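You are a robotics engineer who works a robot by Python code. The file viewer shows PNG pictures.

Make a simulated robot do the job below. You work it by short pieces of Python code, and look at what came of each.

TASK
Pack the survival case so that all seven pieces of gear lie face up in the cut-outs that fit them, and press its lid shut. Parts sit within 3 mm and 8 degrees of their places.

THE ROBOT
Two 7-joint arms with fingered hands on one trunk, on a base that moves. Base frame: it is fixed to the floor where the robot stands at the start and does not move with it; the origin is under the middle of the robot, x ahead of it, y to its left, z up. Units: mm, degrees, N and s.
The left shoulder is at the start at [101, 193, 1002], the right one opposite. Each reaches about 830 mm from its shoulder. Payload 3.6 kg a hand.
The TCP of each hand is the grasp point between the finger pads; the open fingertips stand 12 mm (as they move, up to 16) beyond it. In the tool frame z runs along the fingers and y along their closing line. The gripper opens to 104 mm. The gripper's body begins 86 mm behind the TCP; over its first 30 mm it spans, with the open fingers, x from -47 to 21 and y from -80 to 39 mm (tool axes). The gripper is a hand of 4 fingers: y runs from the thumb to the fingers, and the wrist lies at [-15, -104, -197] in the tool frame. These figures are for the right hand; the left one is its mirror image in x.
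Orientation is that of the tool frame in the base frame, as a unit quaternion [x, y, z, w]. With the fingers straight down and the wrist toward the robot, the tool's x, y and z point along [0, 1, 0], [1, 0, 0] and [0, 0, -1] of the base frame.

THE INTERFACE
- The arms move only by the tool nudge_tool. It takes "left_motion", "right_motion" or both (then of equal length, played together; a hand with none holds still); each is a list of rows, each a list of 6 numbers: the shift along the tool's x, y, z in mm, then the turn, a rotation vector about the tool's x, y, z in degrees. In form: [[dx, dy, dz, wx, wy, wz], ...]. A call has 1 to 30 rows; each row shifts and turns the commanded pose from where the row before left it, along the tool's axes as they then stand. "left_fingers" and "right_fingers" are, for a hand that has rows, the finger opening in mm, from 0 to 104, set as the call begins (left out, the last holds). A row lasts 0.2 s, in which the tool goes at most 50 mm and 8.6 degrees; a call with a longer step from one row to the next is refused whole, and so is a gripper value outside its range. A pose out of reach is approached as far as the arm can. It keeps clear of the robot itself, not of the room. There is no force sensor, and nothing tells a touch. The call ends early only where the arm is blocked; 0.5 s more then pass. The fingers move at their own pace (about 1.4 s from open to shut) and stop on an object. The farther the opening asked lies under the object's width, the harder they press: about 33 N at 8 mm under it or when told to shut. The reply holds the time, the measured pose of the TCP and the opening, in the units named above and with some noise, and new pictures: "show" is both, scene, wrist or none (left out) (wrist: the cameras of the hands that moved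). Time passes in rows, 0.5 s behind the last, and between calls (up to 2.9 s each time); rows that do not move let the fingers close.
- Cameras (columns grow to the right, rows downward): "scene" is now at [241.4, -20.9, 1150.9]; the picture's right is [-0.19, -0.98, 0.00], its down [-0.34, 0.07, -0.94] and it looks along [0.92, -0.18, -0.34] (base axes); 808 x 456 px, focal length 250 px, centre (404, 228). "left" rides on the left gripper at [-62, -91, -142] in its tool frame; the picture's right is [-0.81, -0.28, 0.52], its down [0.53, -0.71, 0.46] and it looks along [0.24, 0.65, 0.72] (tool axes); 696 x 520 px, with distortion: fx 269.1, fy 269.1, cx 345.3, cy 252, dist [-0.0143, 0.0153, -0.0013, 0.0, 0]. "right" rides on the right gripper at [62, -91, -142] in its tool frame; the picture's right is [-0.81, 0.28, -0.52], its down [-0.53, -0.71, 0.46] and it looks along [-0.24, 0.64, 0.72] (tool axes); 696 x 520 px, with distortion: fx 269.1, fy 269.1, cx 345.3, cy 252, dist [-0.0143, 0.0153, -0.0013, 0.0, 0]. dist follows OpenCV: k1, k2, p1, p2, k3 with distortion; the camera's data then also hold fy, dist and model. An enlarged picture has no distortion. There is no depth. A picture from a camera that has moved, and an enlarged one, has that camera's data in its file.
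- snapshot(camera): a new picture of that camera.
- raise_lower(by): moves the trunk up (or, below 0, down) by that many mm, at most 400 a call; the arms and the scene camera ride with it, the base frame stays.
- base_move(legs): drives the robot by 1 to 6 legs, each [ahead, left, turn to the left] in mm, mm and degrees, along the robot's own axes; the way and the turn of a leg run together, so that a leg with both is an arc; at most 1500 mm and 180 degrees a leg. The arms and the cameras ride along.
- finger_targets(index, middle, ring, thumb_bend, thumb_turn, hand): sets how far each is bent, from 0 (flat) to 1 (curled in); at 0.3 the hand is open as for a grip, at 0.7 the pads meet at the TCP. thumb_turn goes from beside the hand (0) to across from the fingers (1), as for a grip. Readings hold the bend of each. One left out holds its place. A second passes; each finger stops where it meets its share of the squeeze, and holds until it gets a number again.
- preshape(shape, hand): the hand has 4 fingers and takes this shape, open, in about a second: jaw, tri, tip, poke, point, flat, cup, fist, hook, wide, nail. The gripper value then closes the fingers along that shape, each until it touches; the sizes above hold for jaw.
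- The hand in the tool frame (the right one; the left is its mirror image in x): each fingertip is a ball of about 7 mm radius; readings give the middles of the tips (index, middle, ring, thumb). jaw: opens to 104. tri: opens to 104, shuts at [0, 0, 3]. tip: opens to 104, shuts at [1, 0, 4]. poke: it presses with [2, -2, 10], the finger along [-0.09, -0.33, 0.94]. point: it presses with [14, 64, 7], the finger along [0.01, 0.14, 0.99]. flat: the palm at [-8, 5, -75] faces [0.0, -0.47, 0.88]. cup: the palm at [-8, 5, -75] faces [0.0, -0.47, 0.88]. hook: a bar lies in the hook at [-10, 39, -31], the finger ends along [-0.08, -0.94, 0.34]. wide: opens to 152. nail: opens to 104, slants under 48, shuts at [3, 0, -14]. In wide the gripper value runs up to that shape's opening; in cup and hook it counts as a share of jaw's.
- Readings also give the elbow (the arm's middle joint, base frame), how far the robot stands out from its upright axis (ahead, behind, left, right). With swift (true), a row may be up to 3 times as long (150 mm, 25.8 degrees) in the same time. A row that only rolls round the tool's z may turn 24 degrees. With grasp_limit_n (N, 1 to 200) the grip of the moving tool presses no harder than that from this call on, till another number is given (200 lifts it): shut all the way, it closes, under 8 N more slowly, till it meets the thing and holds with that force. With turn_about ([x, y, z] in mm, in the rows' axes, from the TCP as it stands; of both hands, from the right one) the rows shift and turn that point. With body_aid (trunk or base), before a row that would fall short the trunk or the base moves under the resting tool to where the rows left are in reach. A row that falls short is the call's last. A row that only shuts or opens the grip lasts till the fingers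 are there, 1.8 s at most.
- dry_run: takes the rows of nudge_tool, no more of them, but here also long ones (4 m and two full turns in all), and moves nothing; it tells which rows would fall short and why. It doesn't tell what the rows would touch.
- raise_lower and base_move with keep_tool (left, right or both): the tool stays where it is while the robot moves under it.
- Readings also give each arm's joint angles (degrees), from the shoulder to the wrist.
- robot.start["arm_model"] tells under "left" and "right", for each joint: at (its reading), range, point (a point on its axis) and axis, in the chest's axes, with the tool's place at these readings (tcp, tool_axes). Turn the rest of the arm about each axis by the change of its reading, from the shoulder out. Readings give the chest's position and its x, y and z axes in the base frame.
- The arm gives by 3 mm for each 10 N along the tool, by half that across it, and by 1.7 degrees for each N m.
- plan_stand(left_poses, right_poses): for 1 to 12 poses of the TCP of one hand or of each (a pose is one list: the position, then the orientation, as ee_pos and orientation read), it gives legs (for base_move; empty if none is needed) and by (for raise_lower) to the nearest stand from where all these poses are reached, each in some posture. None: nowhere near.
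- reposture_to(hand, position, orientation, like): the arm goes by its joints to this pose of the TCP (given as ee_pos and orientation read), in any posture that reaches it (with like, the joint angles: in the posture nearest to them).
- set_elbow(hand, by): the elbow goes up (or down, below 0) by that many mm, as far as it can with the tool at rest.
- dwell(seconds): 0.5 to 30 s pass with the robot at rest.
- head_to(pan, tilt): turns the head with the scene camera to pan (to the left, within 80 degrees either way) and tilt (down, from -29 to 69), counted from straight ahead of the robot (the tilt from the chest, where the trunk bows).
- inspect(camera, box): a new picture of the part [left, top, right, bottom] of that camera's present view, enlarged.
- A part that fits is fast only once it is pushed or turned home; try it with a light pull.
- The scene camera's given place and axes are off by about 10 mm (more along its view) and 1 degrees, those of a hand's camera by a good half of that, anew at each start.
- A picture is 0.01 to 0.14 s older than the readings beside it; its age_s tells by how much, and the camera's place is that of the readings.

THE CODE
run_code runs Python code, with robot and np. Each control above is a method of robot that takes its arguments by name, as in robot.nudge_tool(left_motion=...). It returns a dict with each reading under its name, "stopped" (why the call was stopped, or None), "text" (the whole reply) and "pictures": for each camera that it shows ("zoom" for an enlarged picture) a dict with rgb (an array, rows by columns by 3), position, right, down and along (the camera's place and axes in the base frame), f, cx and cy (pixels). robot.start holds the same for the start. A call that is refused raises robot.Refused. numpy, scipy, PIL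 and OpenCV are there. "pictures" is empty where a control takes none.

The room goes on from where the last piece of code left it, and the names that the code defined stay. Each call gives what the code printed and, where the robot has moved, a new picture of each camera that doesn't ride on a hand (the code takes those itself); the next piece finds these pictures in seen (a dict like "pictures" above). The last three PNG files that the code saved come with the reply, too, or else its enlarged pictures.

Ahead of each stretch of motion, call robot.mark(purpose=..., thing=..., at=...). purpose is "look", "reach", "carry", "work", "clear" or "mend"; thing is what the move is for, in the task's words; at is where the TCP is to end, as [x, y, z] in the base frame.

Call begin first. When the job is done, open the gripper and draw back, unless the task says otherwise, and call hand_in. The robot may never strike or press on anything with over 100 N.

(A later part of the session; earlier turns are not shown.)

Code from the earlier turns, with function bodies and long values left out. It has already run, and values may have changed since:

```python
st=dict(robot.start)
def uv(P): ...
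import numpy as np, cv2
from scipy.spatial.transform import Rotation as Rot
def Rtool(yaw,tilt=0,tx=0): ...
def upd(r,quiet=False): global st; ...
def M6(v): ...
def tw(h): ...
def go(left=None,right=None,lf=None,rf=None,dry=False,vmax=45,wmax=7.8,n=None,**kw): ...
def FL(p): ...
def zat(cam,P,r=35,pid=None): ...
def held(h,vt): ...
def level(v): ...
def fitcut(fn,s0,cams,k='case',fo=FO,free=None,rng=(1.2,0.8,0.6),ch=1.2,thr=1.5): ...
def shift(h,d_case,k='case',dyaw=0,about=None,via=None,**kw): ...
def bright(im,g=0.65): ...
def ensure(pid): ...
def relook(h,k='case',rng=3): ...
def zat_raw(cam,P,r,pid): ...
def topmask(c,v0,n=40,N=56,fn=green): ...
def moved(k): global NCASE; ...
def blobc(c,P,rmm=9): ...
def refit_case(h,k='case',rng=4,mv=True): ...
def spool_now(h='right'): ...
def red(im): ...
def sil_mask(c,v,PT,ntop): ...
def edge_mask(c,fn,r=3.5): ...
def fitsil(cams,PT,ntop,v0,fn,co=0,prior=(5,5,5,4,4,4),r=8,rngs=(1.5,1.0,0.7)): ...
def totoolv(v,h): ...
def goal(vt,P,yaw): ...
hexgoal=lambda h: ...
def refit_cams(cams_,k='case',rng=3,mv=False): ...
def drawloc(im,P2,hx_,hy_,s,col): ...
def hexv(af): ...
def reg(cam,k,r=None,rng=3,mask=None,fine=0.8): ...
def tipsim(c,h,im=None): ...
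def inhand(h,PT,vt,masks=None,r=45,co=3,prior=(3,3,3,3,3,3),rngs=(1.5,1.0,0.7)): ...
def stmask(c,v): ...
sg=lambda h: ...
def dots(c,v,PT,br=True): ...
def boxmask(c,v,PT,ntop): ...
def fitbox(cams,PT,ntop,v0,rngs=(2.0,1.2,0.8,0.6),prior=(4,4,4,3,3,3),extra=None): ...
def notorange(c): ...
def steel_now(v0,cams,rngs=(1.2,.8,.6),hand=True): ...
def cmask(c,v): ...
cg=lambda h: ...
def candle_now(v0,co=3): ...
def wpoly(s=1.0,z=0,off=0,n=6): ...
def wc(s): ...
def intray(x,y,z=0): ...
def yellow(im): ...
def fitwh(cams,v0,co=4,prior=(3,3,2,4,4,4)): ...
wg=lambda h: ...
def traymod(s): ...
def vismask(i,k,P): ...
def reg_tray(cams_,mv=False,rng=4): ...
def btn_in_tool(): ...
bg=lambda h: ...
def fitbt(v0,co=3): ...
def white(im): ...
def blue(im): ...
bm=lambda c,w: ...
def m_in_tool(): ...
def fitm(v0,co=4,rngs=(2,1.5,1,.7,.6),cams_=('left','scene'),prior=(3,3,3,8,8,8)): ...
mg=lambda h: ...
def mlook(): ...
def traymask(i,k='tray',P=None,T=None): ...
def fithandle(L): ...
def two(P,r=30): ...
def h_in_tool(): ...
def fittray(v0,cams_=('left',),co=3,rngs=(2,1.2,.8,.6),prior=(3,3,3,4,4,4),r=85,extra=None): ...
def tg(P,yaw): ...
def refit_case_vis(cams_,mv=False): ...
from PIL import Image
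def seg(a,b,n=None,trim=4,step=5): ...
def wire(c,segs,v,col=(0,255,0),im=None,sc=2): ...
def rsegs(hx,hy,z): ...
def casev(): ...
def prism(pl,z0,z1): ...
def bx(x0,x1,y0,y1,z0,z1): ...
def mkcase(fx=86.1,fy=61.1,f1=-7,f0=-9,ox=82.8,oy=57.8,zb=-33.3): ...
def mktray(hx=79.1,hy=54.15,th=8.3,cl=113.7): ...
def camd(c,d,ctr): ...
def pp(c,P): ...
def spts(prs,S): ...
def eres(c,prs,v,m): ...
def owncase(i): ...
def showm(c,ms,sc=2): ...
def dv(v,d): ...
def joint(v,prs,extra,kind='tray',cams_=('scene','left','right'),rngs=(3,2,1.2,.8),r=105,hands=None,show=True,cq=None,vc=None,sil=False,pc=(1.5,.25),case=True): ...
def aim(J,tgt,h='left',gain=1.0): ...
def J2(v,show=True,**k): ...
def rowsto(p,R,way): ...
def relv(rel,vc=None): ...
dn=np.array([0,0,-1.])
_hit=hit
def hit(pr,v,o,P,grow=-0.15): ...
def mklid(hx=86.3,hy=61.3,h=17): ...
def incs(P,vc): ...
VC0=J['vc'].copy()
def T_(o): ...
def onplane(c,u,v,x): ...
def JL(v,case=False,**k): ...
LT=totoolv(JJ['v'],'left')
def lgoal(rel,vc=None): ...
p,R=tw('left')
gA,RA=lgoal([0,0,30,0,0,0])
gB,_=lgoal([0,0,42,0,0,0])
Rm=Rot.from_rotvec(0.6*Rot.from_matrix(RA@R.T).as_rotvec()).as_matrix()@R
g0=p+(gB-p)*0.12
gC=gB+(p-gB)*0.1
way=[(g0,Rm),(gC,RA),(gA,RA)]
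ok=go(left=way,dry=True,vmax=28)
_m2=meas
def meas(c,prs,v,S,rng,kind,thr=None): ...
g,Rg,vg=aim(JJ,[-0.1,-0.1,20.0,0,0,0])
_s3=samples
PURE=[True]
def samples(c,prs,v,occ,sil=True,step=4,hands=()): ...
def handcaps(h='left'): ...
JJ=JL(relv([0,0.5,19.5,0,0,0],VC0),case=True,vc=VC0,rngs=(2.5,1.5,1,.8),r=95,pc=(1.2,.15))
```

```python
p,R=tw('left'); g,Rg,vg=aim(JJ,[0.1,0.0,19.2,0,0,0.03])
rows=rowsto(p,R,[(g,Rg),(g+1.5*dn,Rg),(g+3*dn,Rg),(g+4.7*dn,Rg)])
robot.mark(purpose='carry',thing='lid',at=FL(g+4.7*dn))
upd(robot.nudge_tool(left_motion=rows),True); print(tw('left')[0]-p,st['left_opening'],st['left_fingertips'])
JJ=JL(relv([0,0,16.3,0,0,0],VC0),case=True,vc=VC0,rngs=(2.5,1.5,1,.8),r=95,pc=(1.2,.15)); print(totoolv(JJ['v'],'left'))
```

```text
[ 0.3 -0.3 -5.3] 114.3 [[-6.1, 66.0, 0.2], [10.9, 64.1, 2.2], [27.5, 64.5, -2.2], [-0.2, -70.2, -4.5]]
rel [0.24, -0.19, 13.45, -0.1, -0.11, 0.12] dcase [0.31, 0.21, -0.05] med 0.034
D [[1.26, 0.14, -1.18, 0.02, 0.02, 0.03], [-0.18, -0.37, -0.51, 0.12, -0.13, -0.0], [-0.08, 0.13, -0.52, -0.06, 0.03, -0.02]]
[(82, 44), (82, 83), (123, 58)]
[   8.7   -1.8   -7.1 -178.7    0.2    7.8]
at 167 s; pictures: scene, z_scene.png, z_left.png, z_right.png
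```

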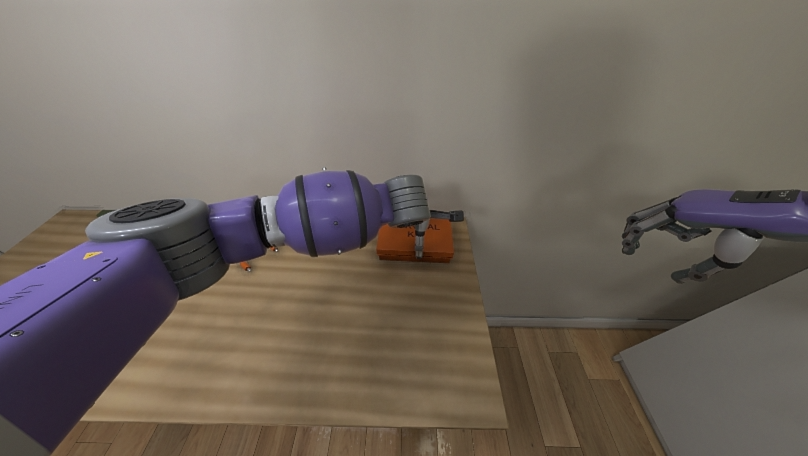

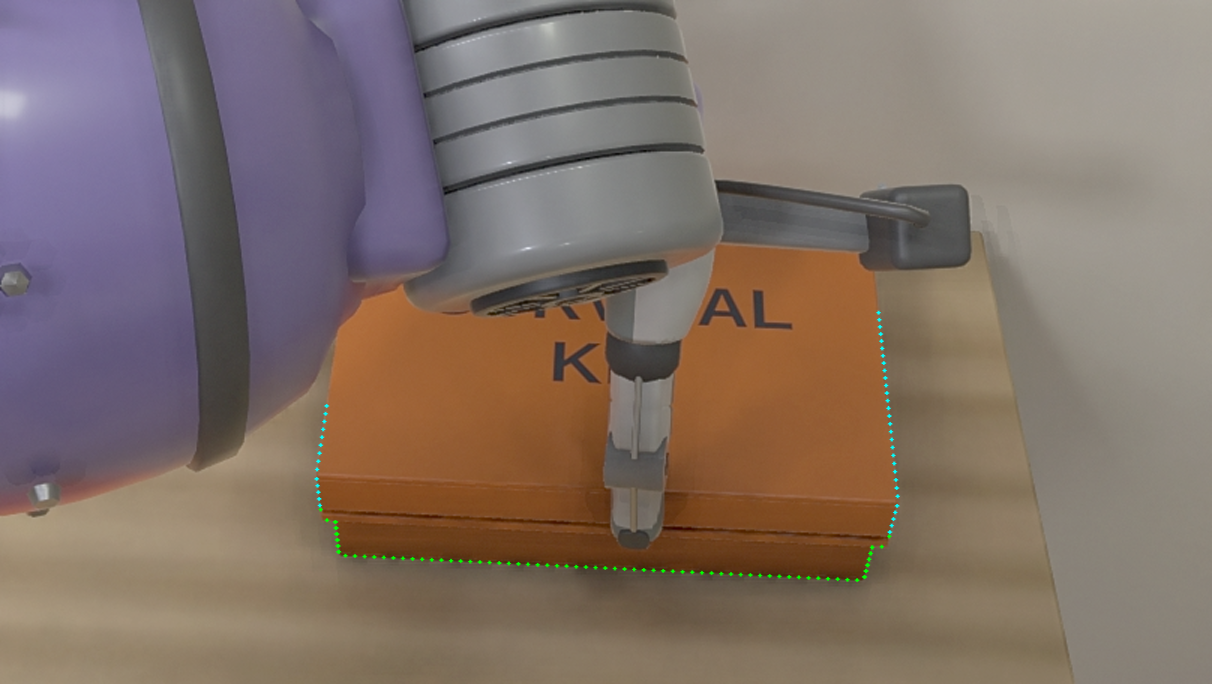

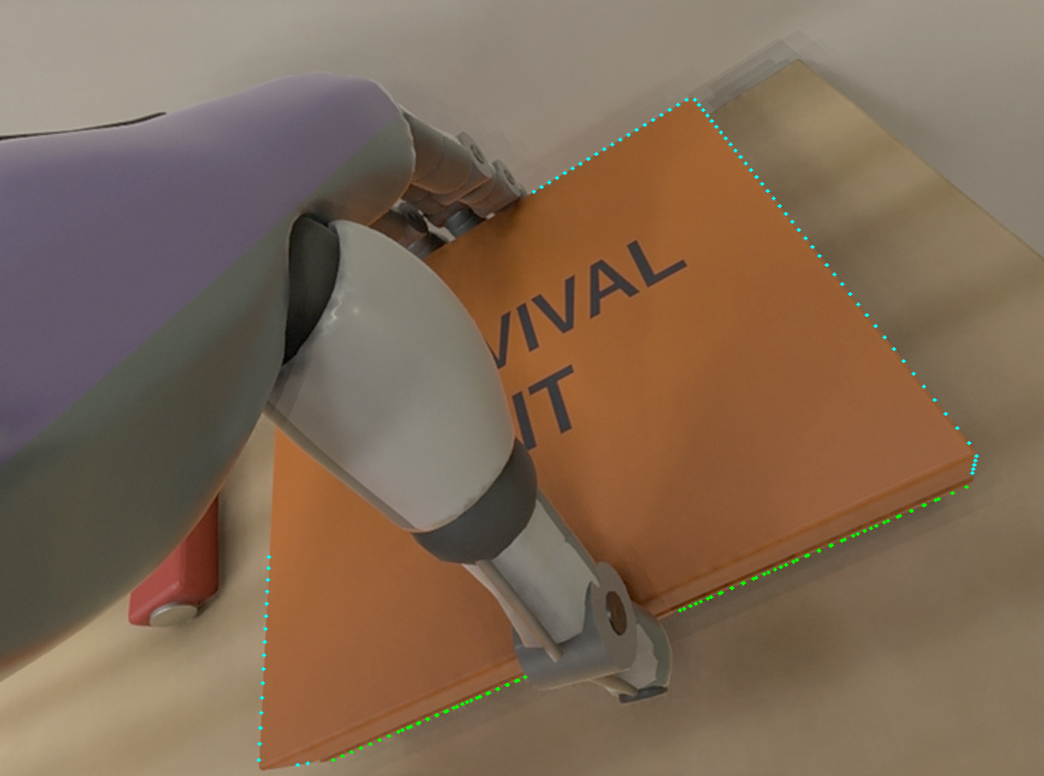

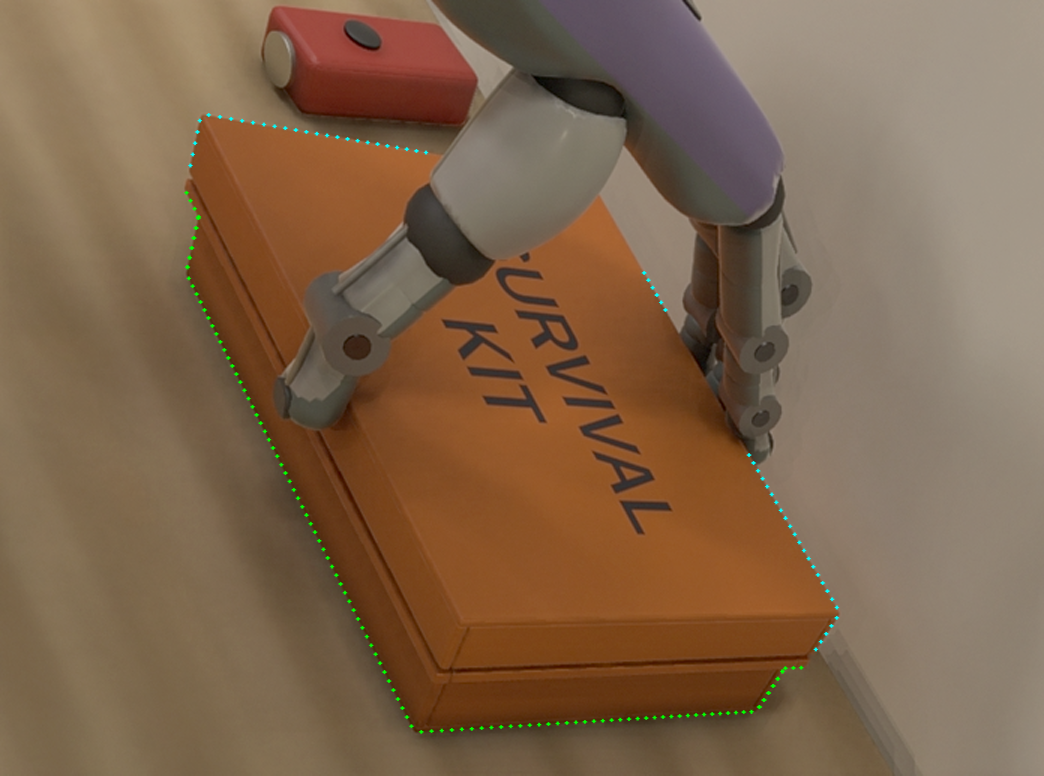

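```python
p,R=tw('left')
rows=rowsto(p,R,[(p+1.5*dn,R),(p+3*dn,R),(p+4.5*dn,R)])
robot.mark(purpose='work',thing='lid',at=FL(p+2*dn))
upd(robot.nudge_tool(left_motion=rows),True); print(tw('left')[0]-p,st['left_opening'],st['left_fingertips'])
JJ=JL(relv([0,0,12.3,0,0,0],VC0),case=True,vc=VC0,rngs=(2.,1.5,1,.8),r=95,pc=(1.2,.15),show=False); print(totoolv(JJ['v'],'left'))
def corners(names=(('right',(-86,61,-6)),('right',(-86,-61,-6)),('scene',(86,61,-6)),('scene',(-86,61,-6))),name='corn'):
    ims=[cv2.resize(bright(zat(c,relv(list(P)+[0,0,0],VC0)[:3],r=20)['rgb']),(696,440),interpolation=cv2.INTER_CUBIC) for c,P in names]
    Image.fromarray(np.vstack([np.hstack(ims[:2]),np.hstack(ims[2:])])).save(f'/tmp/{name}.png')
corners()
```

```text
[ 0.8  1.  -1.7] 114.3 [[-6.1, 66.0, 0.2], [10.9, 64.1, 2.2], [27.5, 64.5, -2.2], [-0.2, -70.2, -4.5]]
rel [0.31, -0.18, 13.18, 0.04, -0.03, 0.15] dcase [-0.56, 0.08, -0.06] med 0.031
D [[0.34, -0.05, -1.23, 0.02, 0.01, 0.02], [-1.77, -1.46, 0.06, 0.03, -0.04, -0.03], [-0.05, 1.07, -0.62, -0.02, 0.08, 0.0]]
[(82, 44), (82, 83), (123, 59)]
[   7.    -3.    -8.4 -178.5    0.2    7.6]
at 168 s; pictures: scene, corn.png
```

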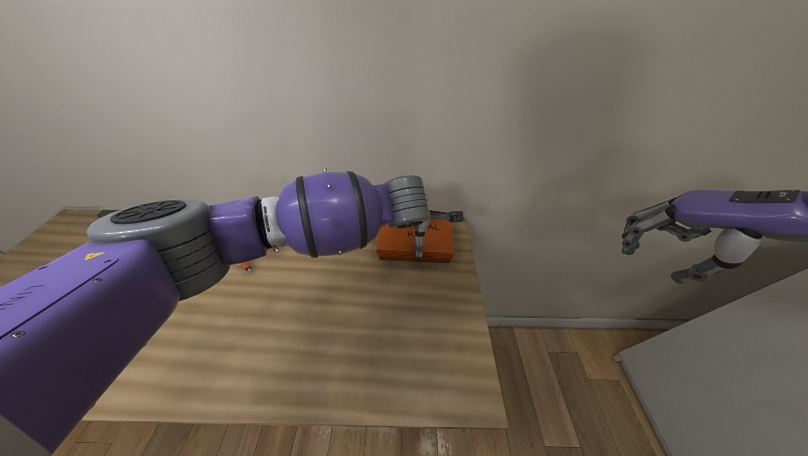

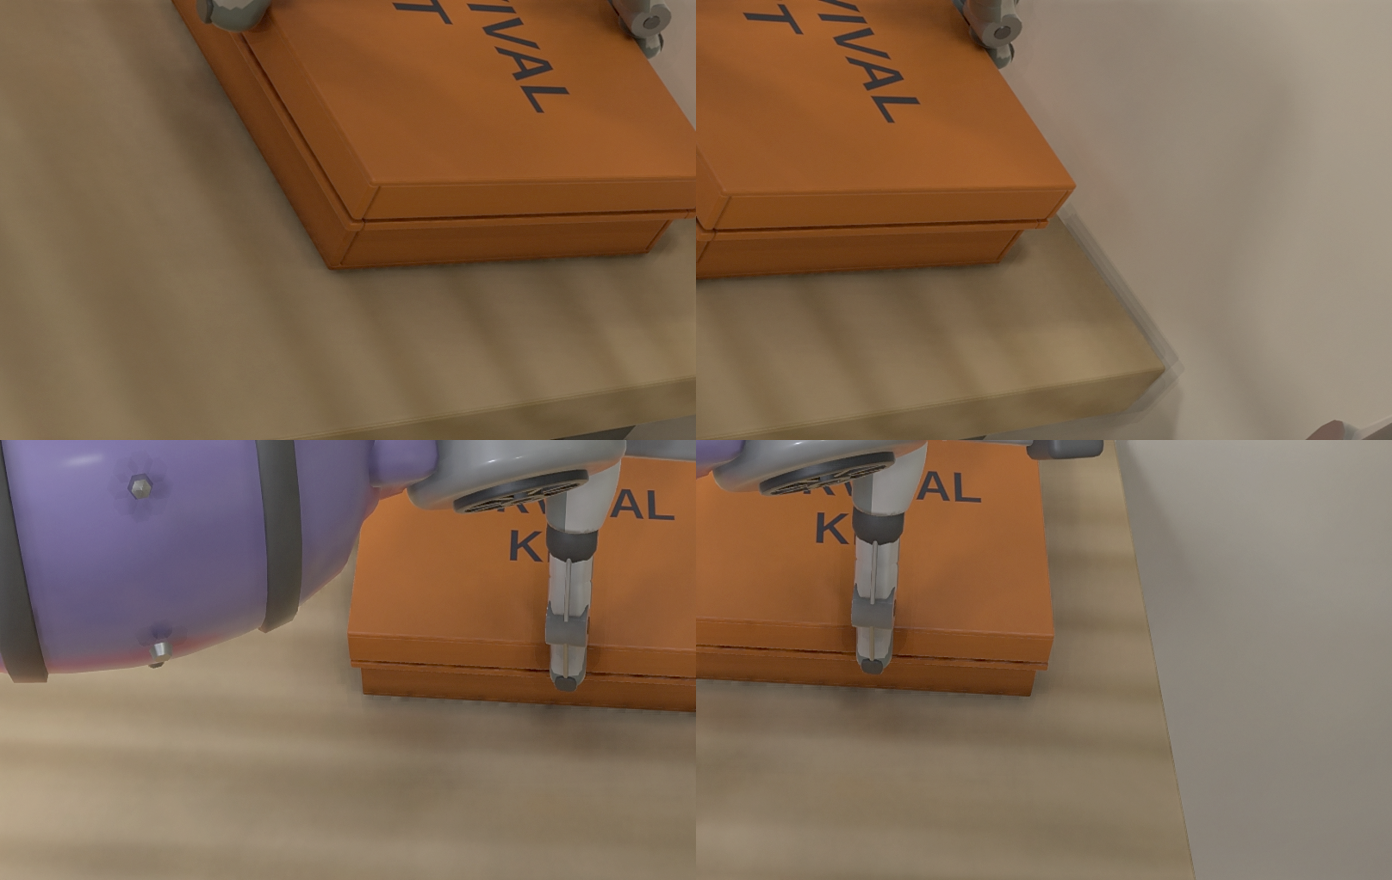

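```python
p,R=tw('left'); RC=Rtool(VC0[5]-90); top=relv([0,0,13.2,0,0,0],VC0)[:3]+[0,0,0.6]
hv=top+RC@np.array([-2,-2,0])+[0,0,24]
Rm=Rot.from_rotvec(0.5*Rot.from_matrix(RC@R.T).as_rotvec()).as_matrix()@R
robot.mark(purpose='clear',thing='lid',at=FL(hv))
rows=rowsto(p,R,[(p+[0,0,2],R),(p+[0,0,3],R),(p+[0,0,10],R),(np.r_[(p[:2]+hv[:2])/2,p[2]+23],Rm),(hv,RC)])
upd(robot.nudge_tool(left_motion=rows,left_fingers=135),True); print(tw('left')[0]-hv,st['left_opening'],st['left_fingertips'])
JJ=JL(relv([0,0,13,0,0,0],VC0),case=True,vc=VC0,rngs=(2.,1.5,1,.8),r=95,pc=(1.2,.15),show=True)
```

```text
[ 0.2 -0.3 -3.1] 134.5 [[-5.7, 74.8, -7.2], [10.8, 75.2, -6.5], [28.7, 74.2, -9.6], [0.1, -74.7, -8.2]]
rel [0.2, -0.19, 13.28, 0.03, -0.02, 0.14] dcase [-0.76, 0.17, -0.01] med 0.029
D [[0.06, 0.02, -1.31, -0.02, -0.03, 0.08], [-1.61, 0.38, -0.36, 0.08, 0.01, -0.01], [0.18, -0.6, 0.08, 0.08, 0.09, -0.03]]
[(82, 88), (40, 101), (123, 85)]
at 170 s; pictures: scene, z_scene.png, z_left.png, z_right.png
```

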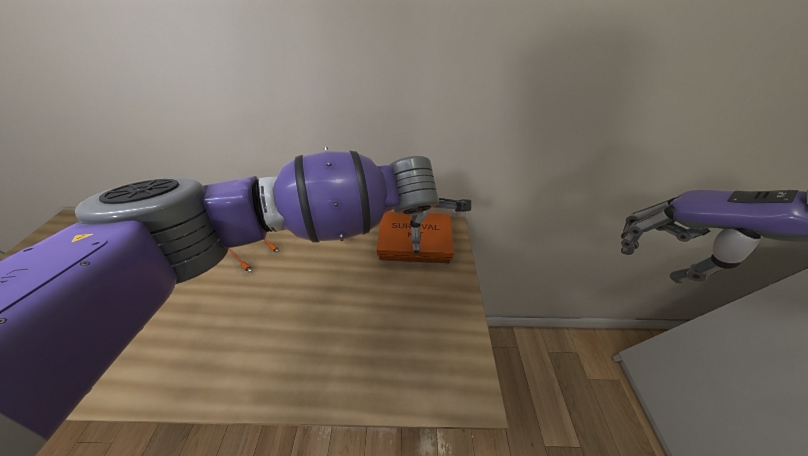

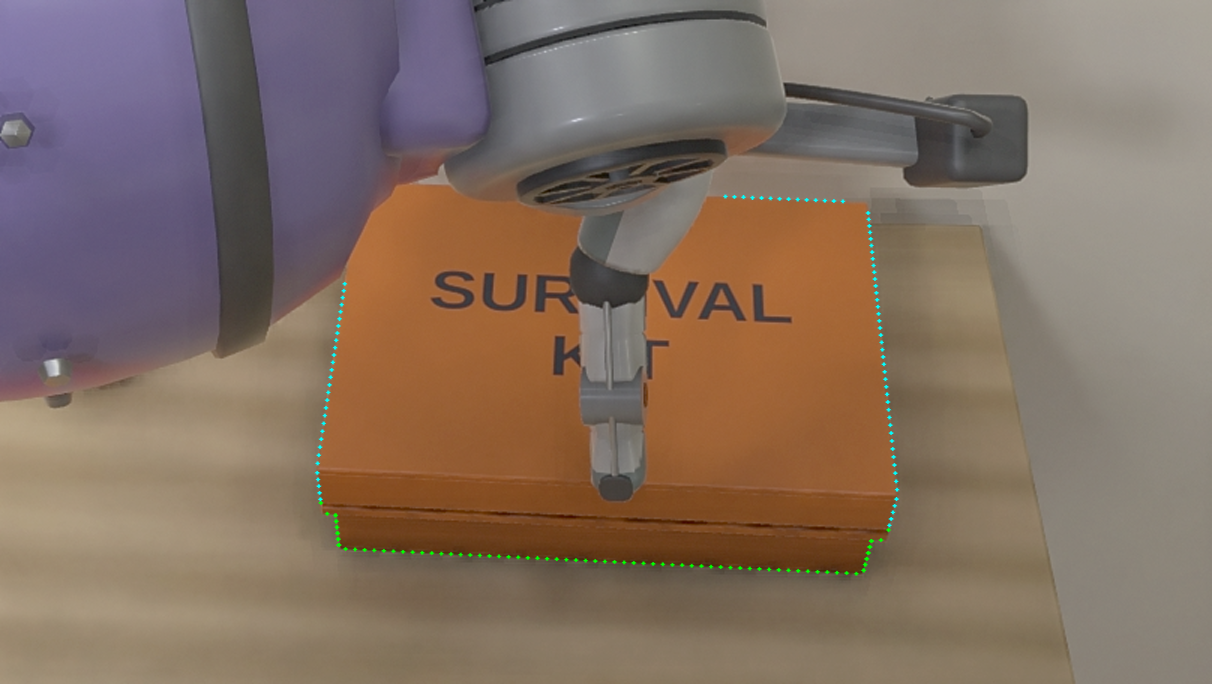

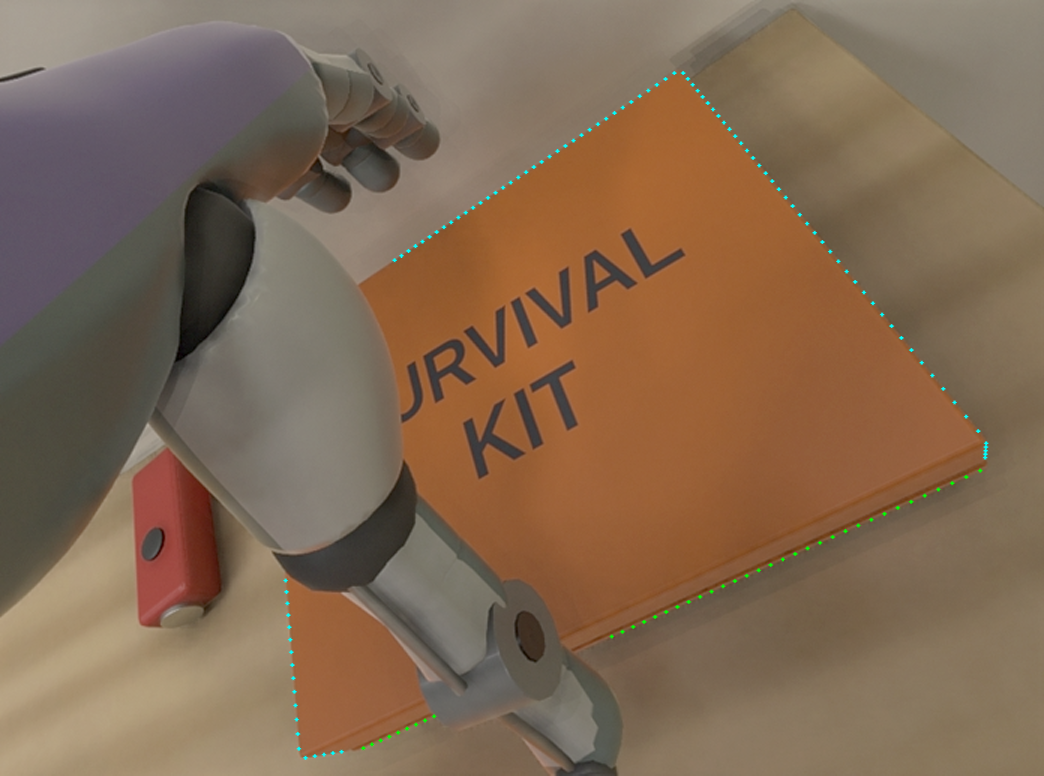

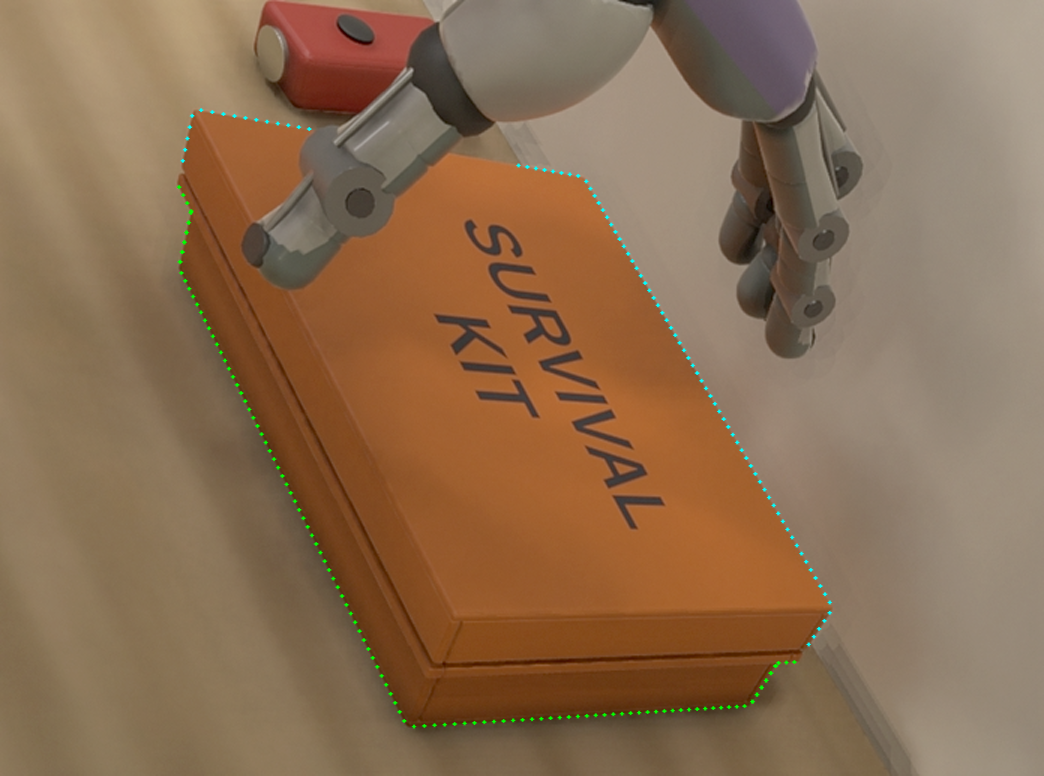

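```python
p,R=tw('left'); zc=top[2]+12.2; print(p,zc)
at=np.r_[hv[:2],zc]
robot.mark(purpose='work',thing='lid',at=FL(at))
way=[(np.r_[hv[:2],p[2]+(zc+4-p[2])*(k+1)/8],RC) for k in range(8)]+[(at+[0,0,z],RC) for z in (0,-3,-6,-8.5,-10.5,-10.5)]
r=upd(robot.nudge_tool(left_motion=rowsto(p,R,way),left_fingers=0,grasp_limit_n=30),True); print(r['stopped'] if r else None,tw('left')[0]-at,st['left_opening'],st['left_fingertips'])
JJ=JL(relv([0,0,12.5,0,0,0],VC0),case=True,vc=VC0,rngs=(2.,1.5,1,.8),r=95,pc=(1.2,.15),show=True)
```

```text
[ 660.7 -776.1  869. ] 860.286571892703
None [-0.1 -0.5 -2.4] 64.6 [[-6.3, 35.5, 4.6], [11.0, 41.8, 2.5], [27.5, 28.0, 0.0], [0.9, -44.3, 1.8]]
rel [0.18, -0.21, 13.32, 0.01, -0.06, 0.16] dcase [-0.26, 0.27, -0.07] med 0.029
D [[0.8, -0.02, -1.45, 0.03, 0.02, 0.01], [-0.12, -0.91, 0.94, 0.06, -0.23, -0.05], [-0.17, 0.46, -0.35, -0.03, 0.02, 0.03]]
[(82, 60), (112, 90), (123, 61)]
at 173 s; pictures: scene, z_scene.png, z_left.png, z_right.png
```

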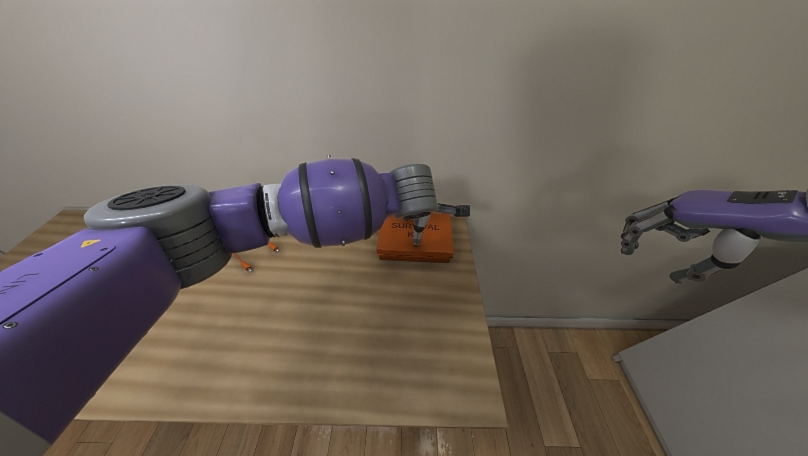

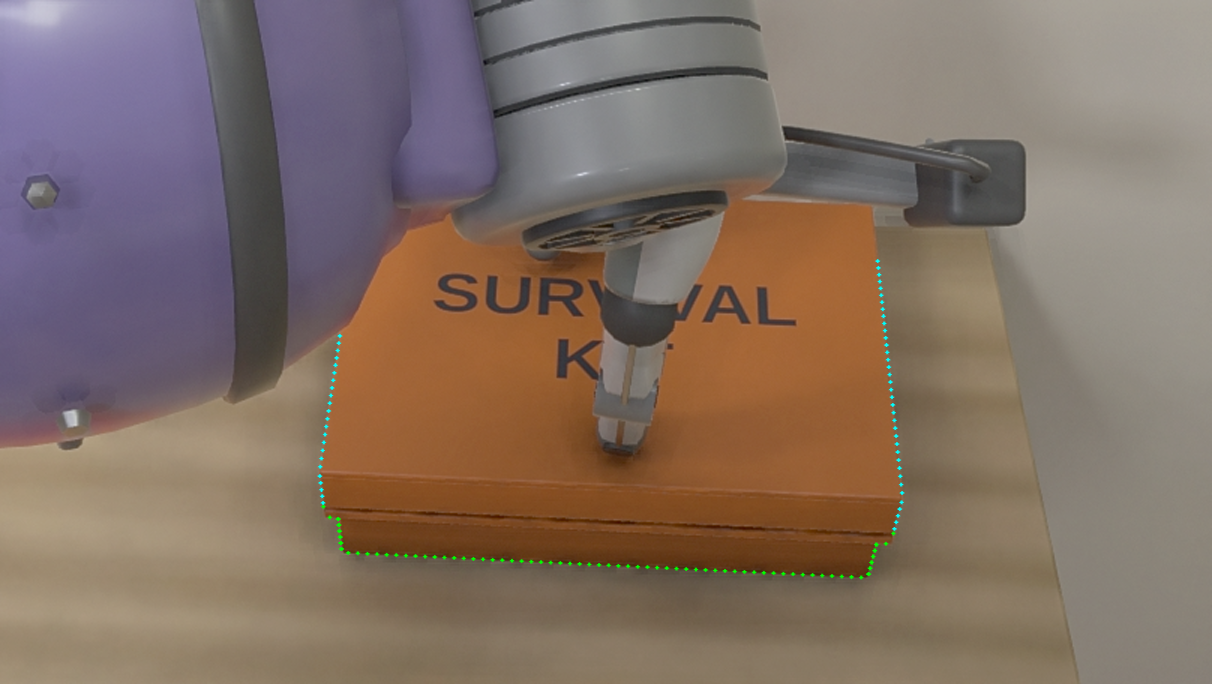

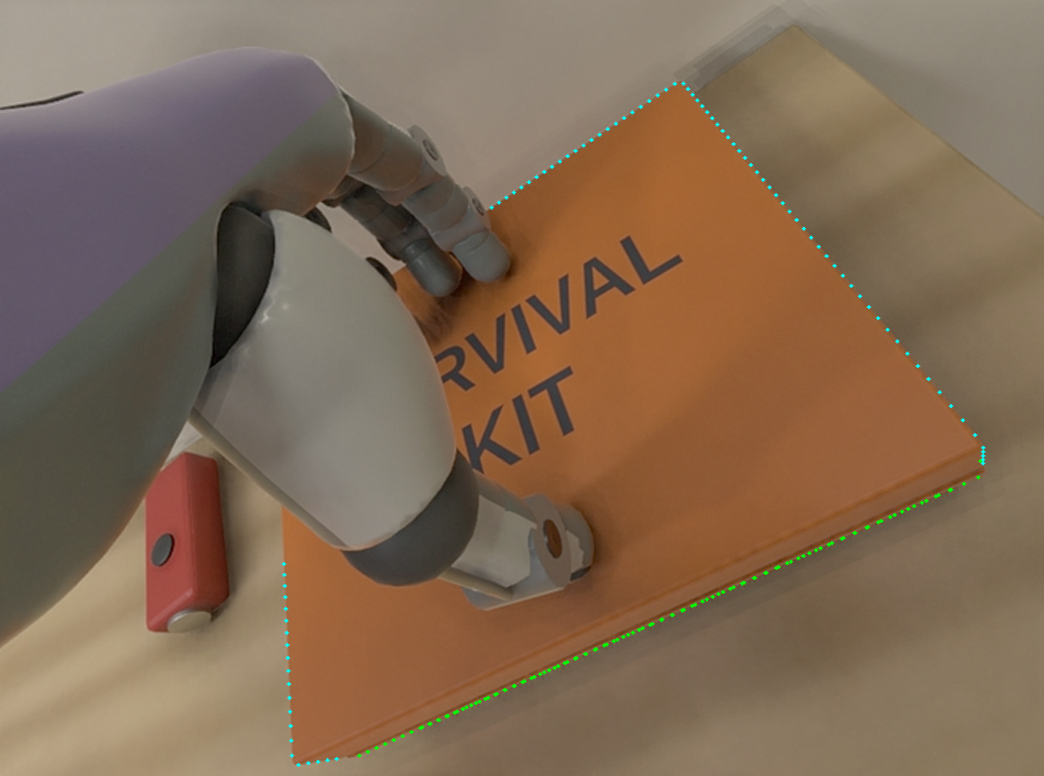

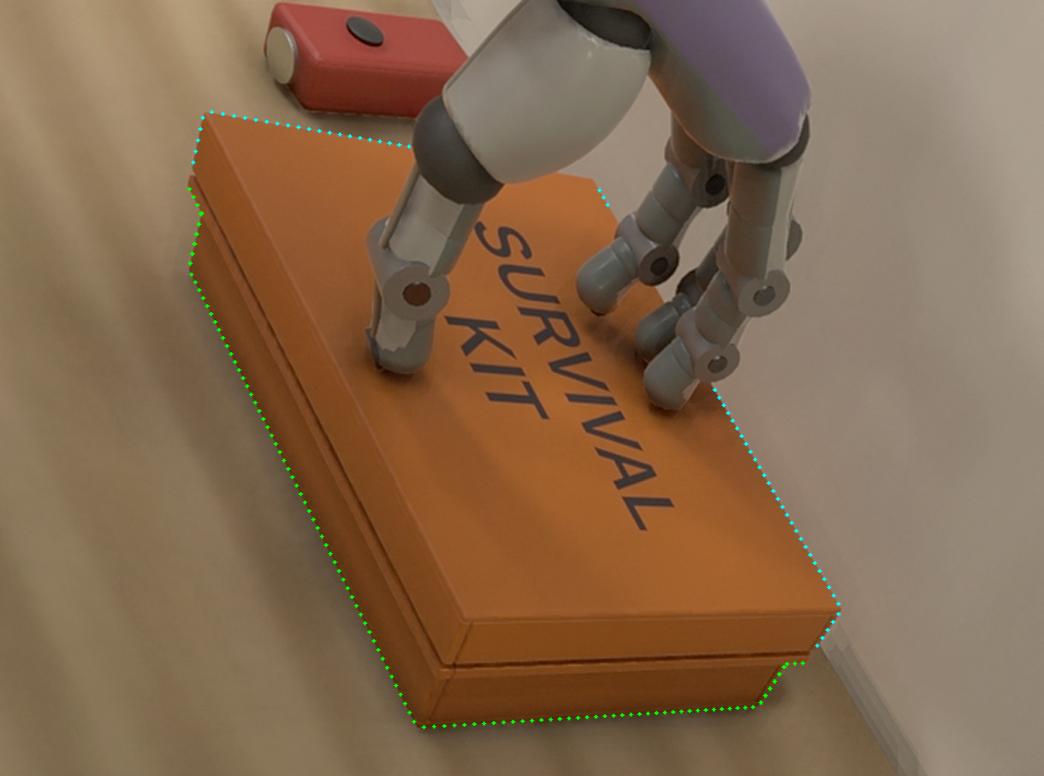

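```python
p,R=tw('left'); print(np.degrees(Rot.from_matrix(R@RC.T).as_rotvec()))
robot.mark(purpose='work',thing='lid',at=FL(p+[0,0,-1.5]))
r=robot.nudge_tool(left_motion=[[0,0,2.5,0,0,0]]*3+[[0]*6]); upd(r,True); print(r['stopped'],tw('left')[0]-at,st['left_opening'],st['left_fingertips'])
JJ=JL(relv([0,0,12.5,0,0,0],VC0),case=True,vc=VC0,rngs=(2.,1.5,1,.8),r=95,pc=(1.2,.15),show=True)
```

```text
[-0.3 -0.5  0. ]
None [-3.5 -2.6 -1.9] 47.5 [[-6.1, 21.3, 2.0], [10.6, 34.3, 2.2], [27.2, 33.6, 1.1], [1.3, -31.2, 1.6]]
rel [0.11, 0.12, 14.27, -0.06, 0.5, 0.14] dcase [-0.12, -0.4, 0.74] med 0.015
D [[-0.01, -0.04, 0.0, -0.0, -0.0, -0.0], [0.02, 0.05, 0.01, 0.0, 0.0, 0.0], [0.0, 0.0, 0.02, -0.01, -0.0, 0.0]]
[(0, 42), (0, 48), (36, 19)]
at 175 s; pictures: scene, z_scene.png, z_left.png, z_right.png
```

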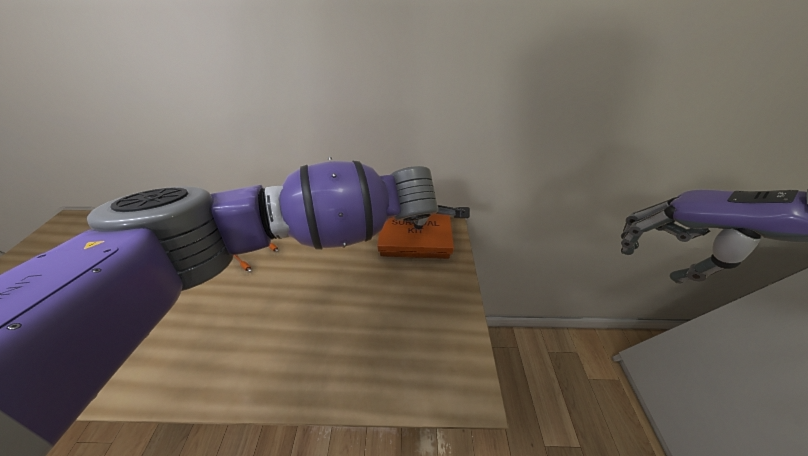

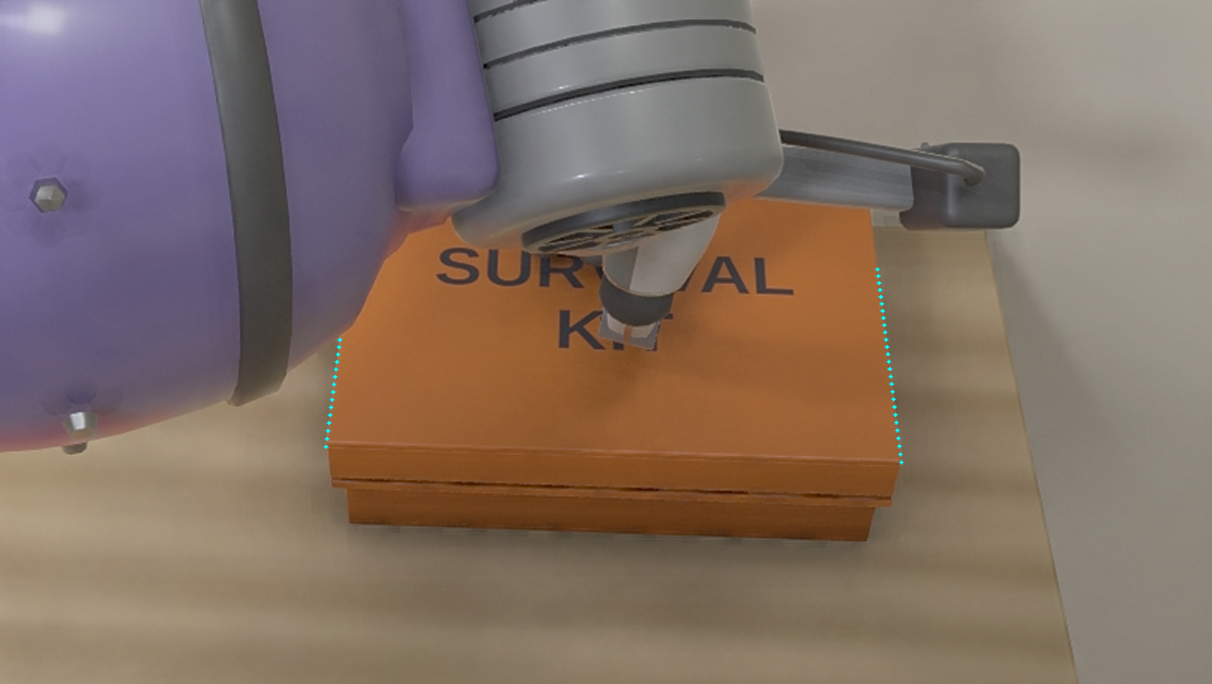

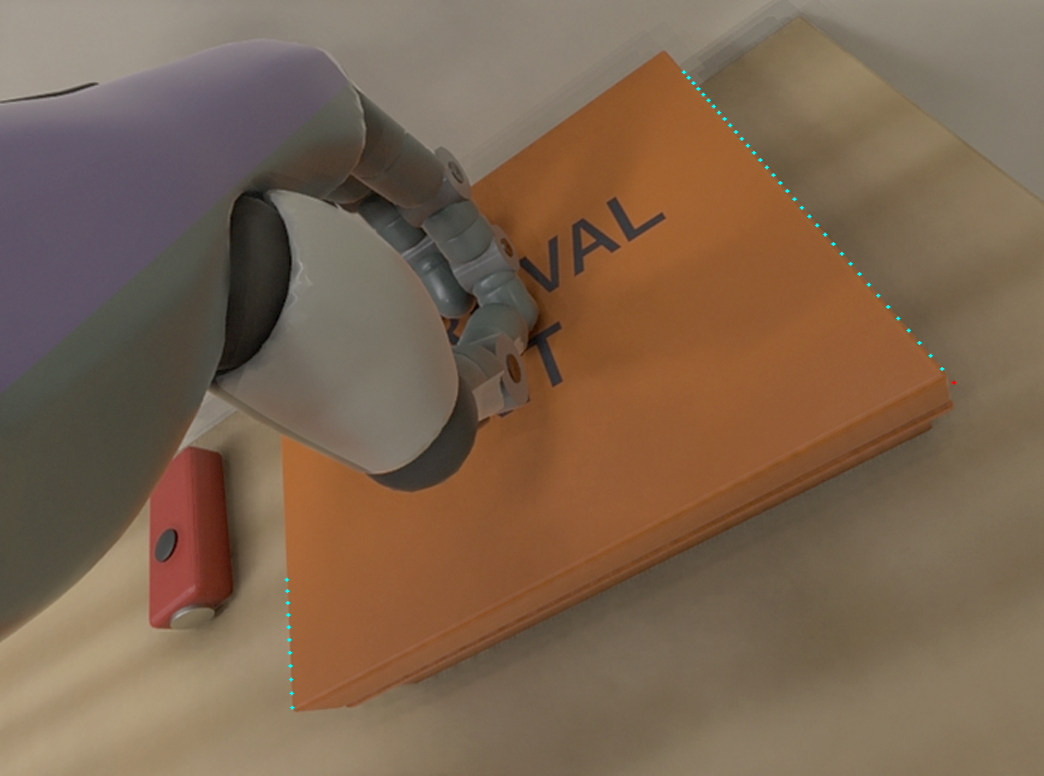

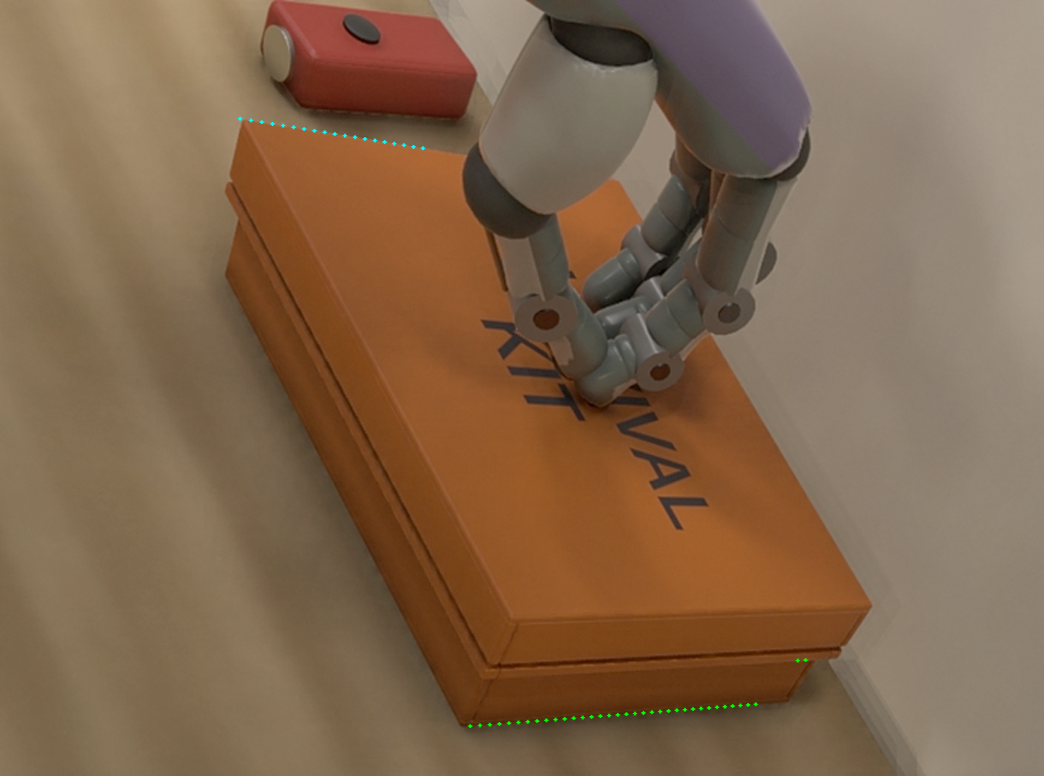

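```python
print(r['text'][:900])
best=None
for dy in (-11,-14,-17):
    vc1=relv([0,dy,0,0,0,0.5],VC0)
    Jk=JL(relv([0.2,-0.2,13,0,0,0],vc1),case=True,vc=vc1,rngs=(3,2.,1.2,.8),r=95,pc=(1.2,.15),show=False)
    n=sum(len(a['S'])+len(b['S']) for a,b in Jk['ms'])
    if best is None or n>best[0]: best=(n,Jk)
VC1=best[1]['vc']; JJ=JL(best[1]['v'],case=True,vc=VC1,rngs=(1.5,1,.8),r=95,pc=(1.2,.15),show=True); VC1=JJ['vc']
print(incs(VC1[:3],VC0),VC1[5]-VC0[5],uv(VC1[:3]))
```

```text
time_s: 174.3
left_ee_pos: [656.4, -778.9, 856.9]
left_orientation: [0.81, 0.586, -0.005, 0.001]
left_opening: 47.5
left_shape: wide
left_bend: [0.61, 0.49, 0.51, 0.5, 1.0]
left_fingertips: [[-6.1, 21.3, 2.0], [10.6, 34.3, 2.2], [27.2, 33.6, 1.1], [1.3, -31.2, 1.6]]
left_joint angles: [96.8, 16.3, -88.3, 88.1, 36.0, -73.7, 75.9]
left_elbow: [527.1, -445.0, 1085.4]
right_ee_pos: [393.6, -1044.1, 1000.0]
right_orientation: [0.57, 0.821, 0.002, 0.001]
right_opening: 46.1
right_shape: tri
right_bend: [0.53, 0.52, 0.95, 0.52, 1.0]
right_fingertips: [[8.9, 28.4, 3.4], [-8.7, 30.2, 3.9], [-24.7, -6.4, -55.0], [1.1, -31.1, 3.5]]
right_joint angles: [81.9, 104.0, -59.6, 121.3, 108.7, -47.9, -22.4]
right_elbow: [16.6, -1088.5, 1229.2]
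left joints allow a turn about the tool's z of: [110.0, -80.0]
trunk travel left (down, up): [-420.0, 116.0]
robot x, y, heading: [116.4, -596.6, -15.2]
stands out: 
rel [0.22, -0.21, 13.33, 0.04, -0.04, 0.13] dcase [-1.04, -0.04, 0.14] med 0.03
D [[0.96, 0.07, -1.21, 0.04, 0.02, 0.0], [-0.0, -0.43, -0.51, 0.03, -0.02, -0.05], [-0.28, 1.45, 0.14, 0.01, 0.03, 0.04]]
[(82, 54), (68, 88), (123, 63)]
rel [0.2, -0.23, 13.31, 0.02, -0.05, 0.11] dcase [-3.85, 0.88, 0.15] med 0.029
D [[1.02, 0.04, -1.23, 0.02, 0.02, 0.0], [0.01, -0.44, -0.52, 0.02, -0.02, -0.04], [-0.25, 1.45, 0.1, 0.01, 0.03, 0.03]]
[(82, 54), (65, 84), (123, 63)]
rel [0.2, -0.23, 13.31, 0.03, -0.03, 0.11] dcase [-6.75, 1.81, 0.15] med 0.03
D [[0.99, 0.03, -1.26, 0.02, 0.02, 0.0], [-0.01, -0.47, -0.55, 0.02, -0.01, -0.05], [-0.25, 1.46, 0.13, -0.0, 0.04, 0.04]]
[(82, 54), (63, 84), (123, 63)]
rel [0.15, -0.19, 13.36, 0.0, -0.04, 0.12] dcase [0.03, 0.06, 0.01] med 0.03
D [[1.03, 0.07, -1.2, 0.02, 0.01, 0.0], [-0.03, -0.41, -0.5, 0.01, -0.01, -0.04], [-0.29, 1.47, 0.18, -0.01, 0.02, 0.03]]
[(82, 54), (72, 90), (123, 63)]
[ -0.3 -10.    0. ] 0.6482016630007763 [ 855.9 -570.   834.3]
at 176 s; pictures: z_scene.png, z_left.png, z_right.png
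```

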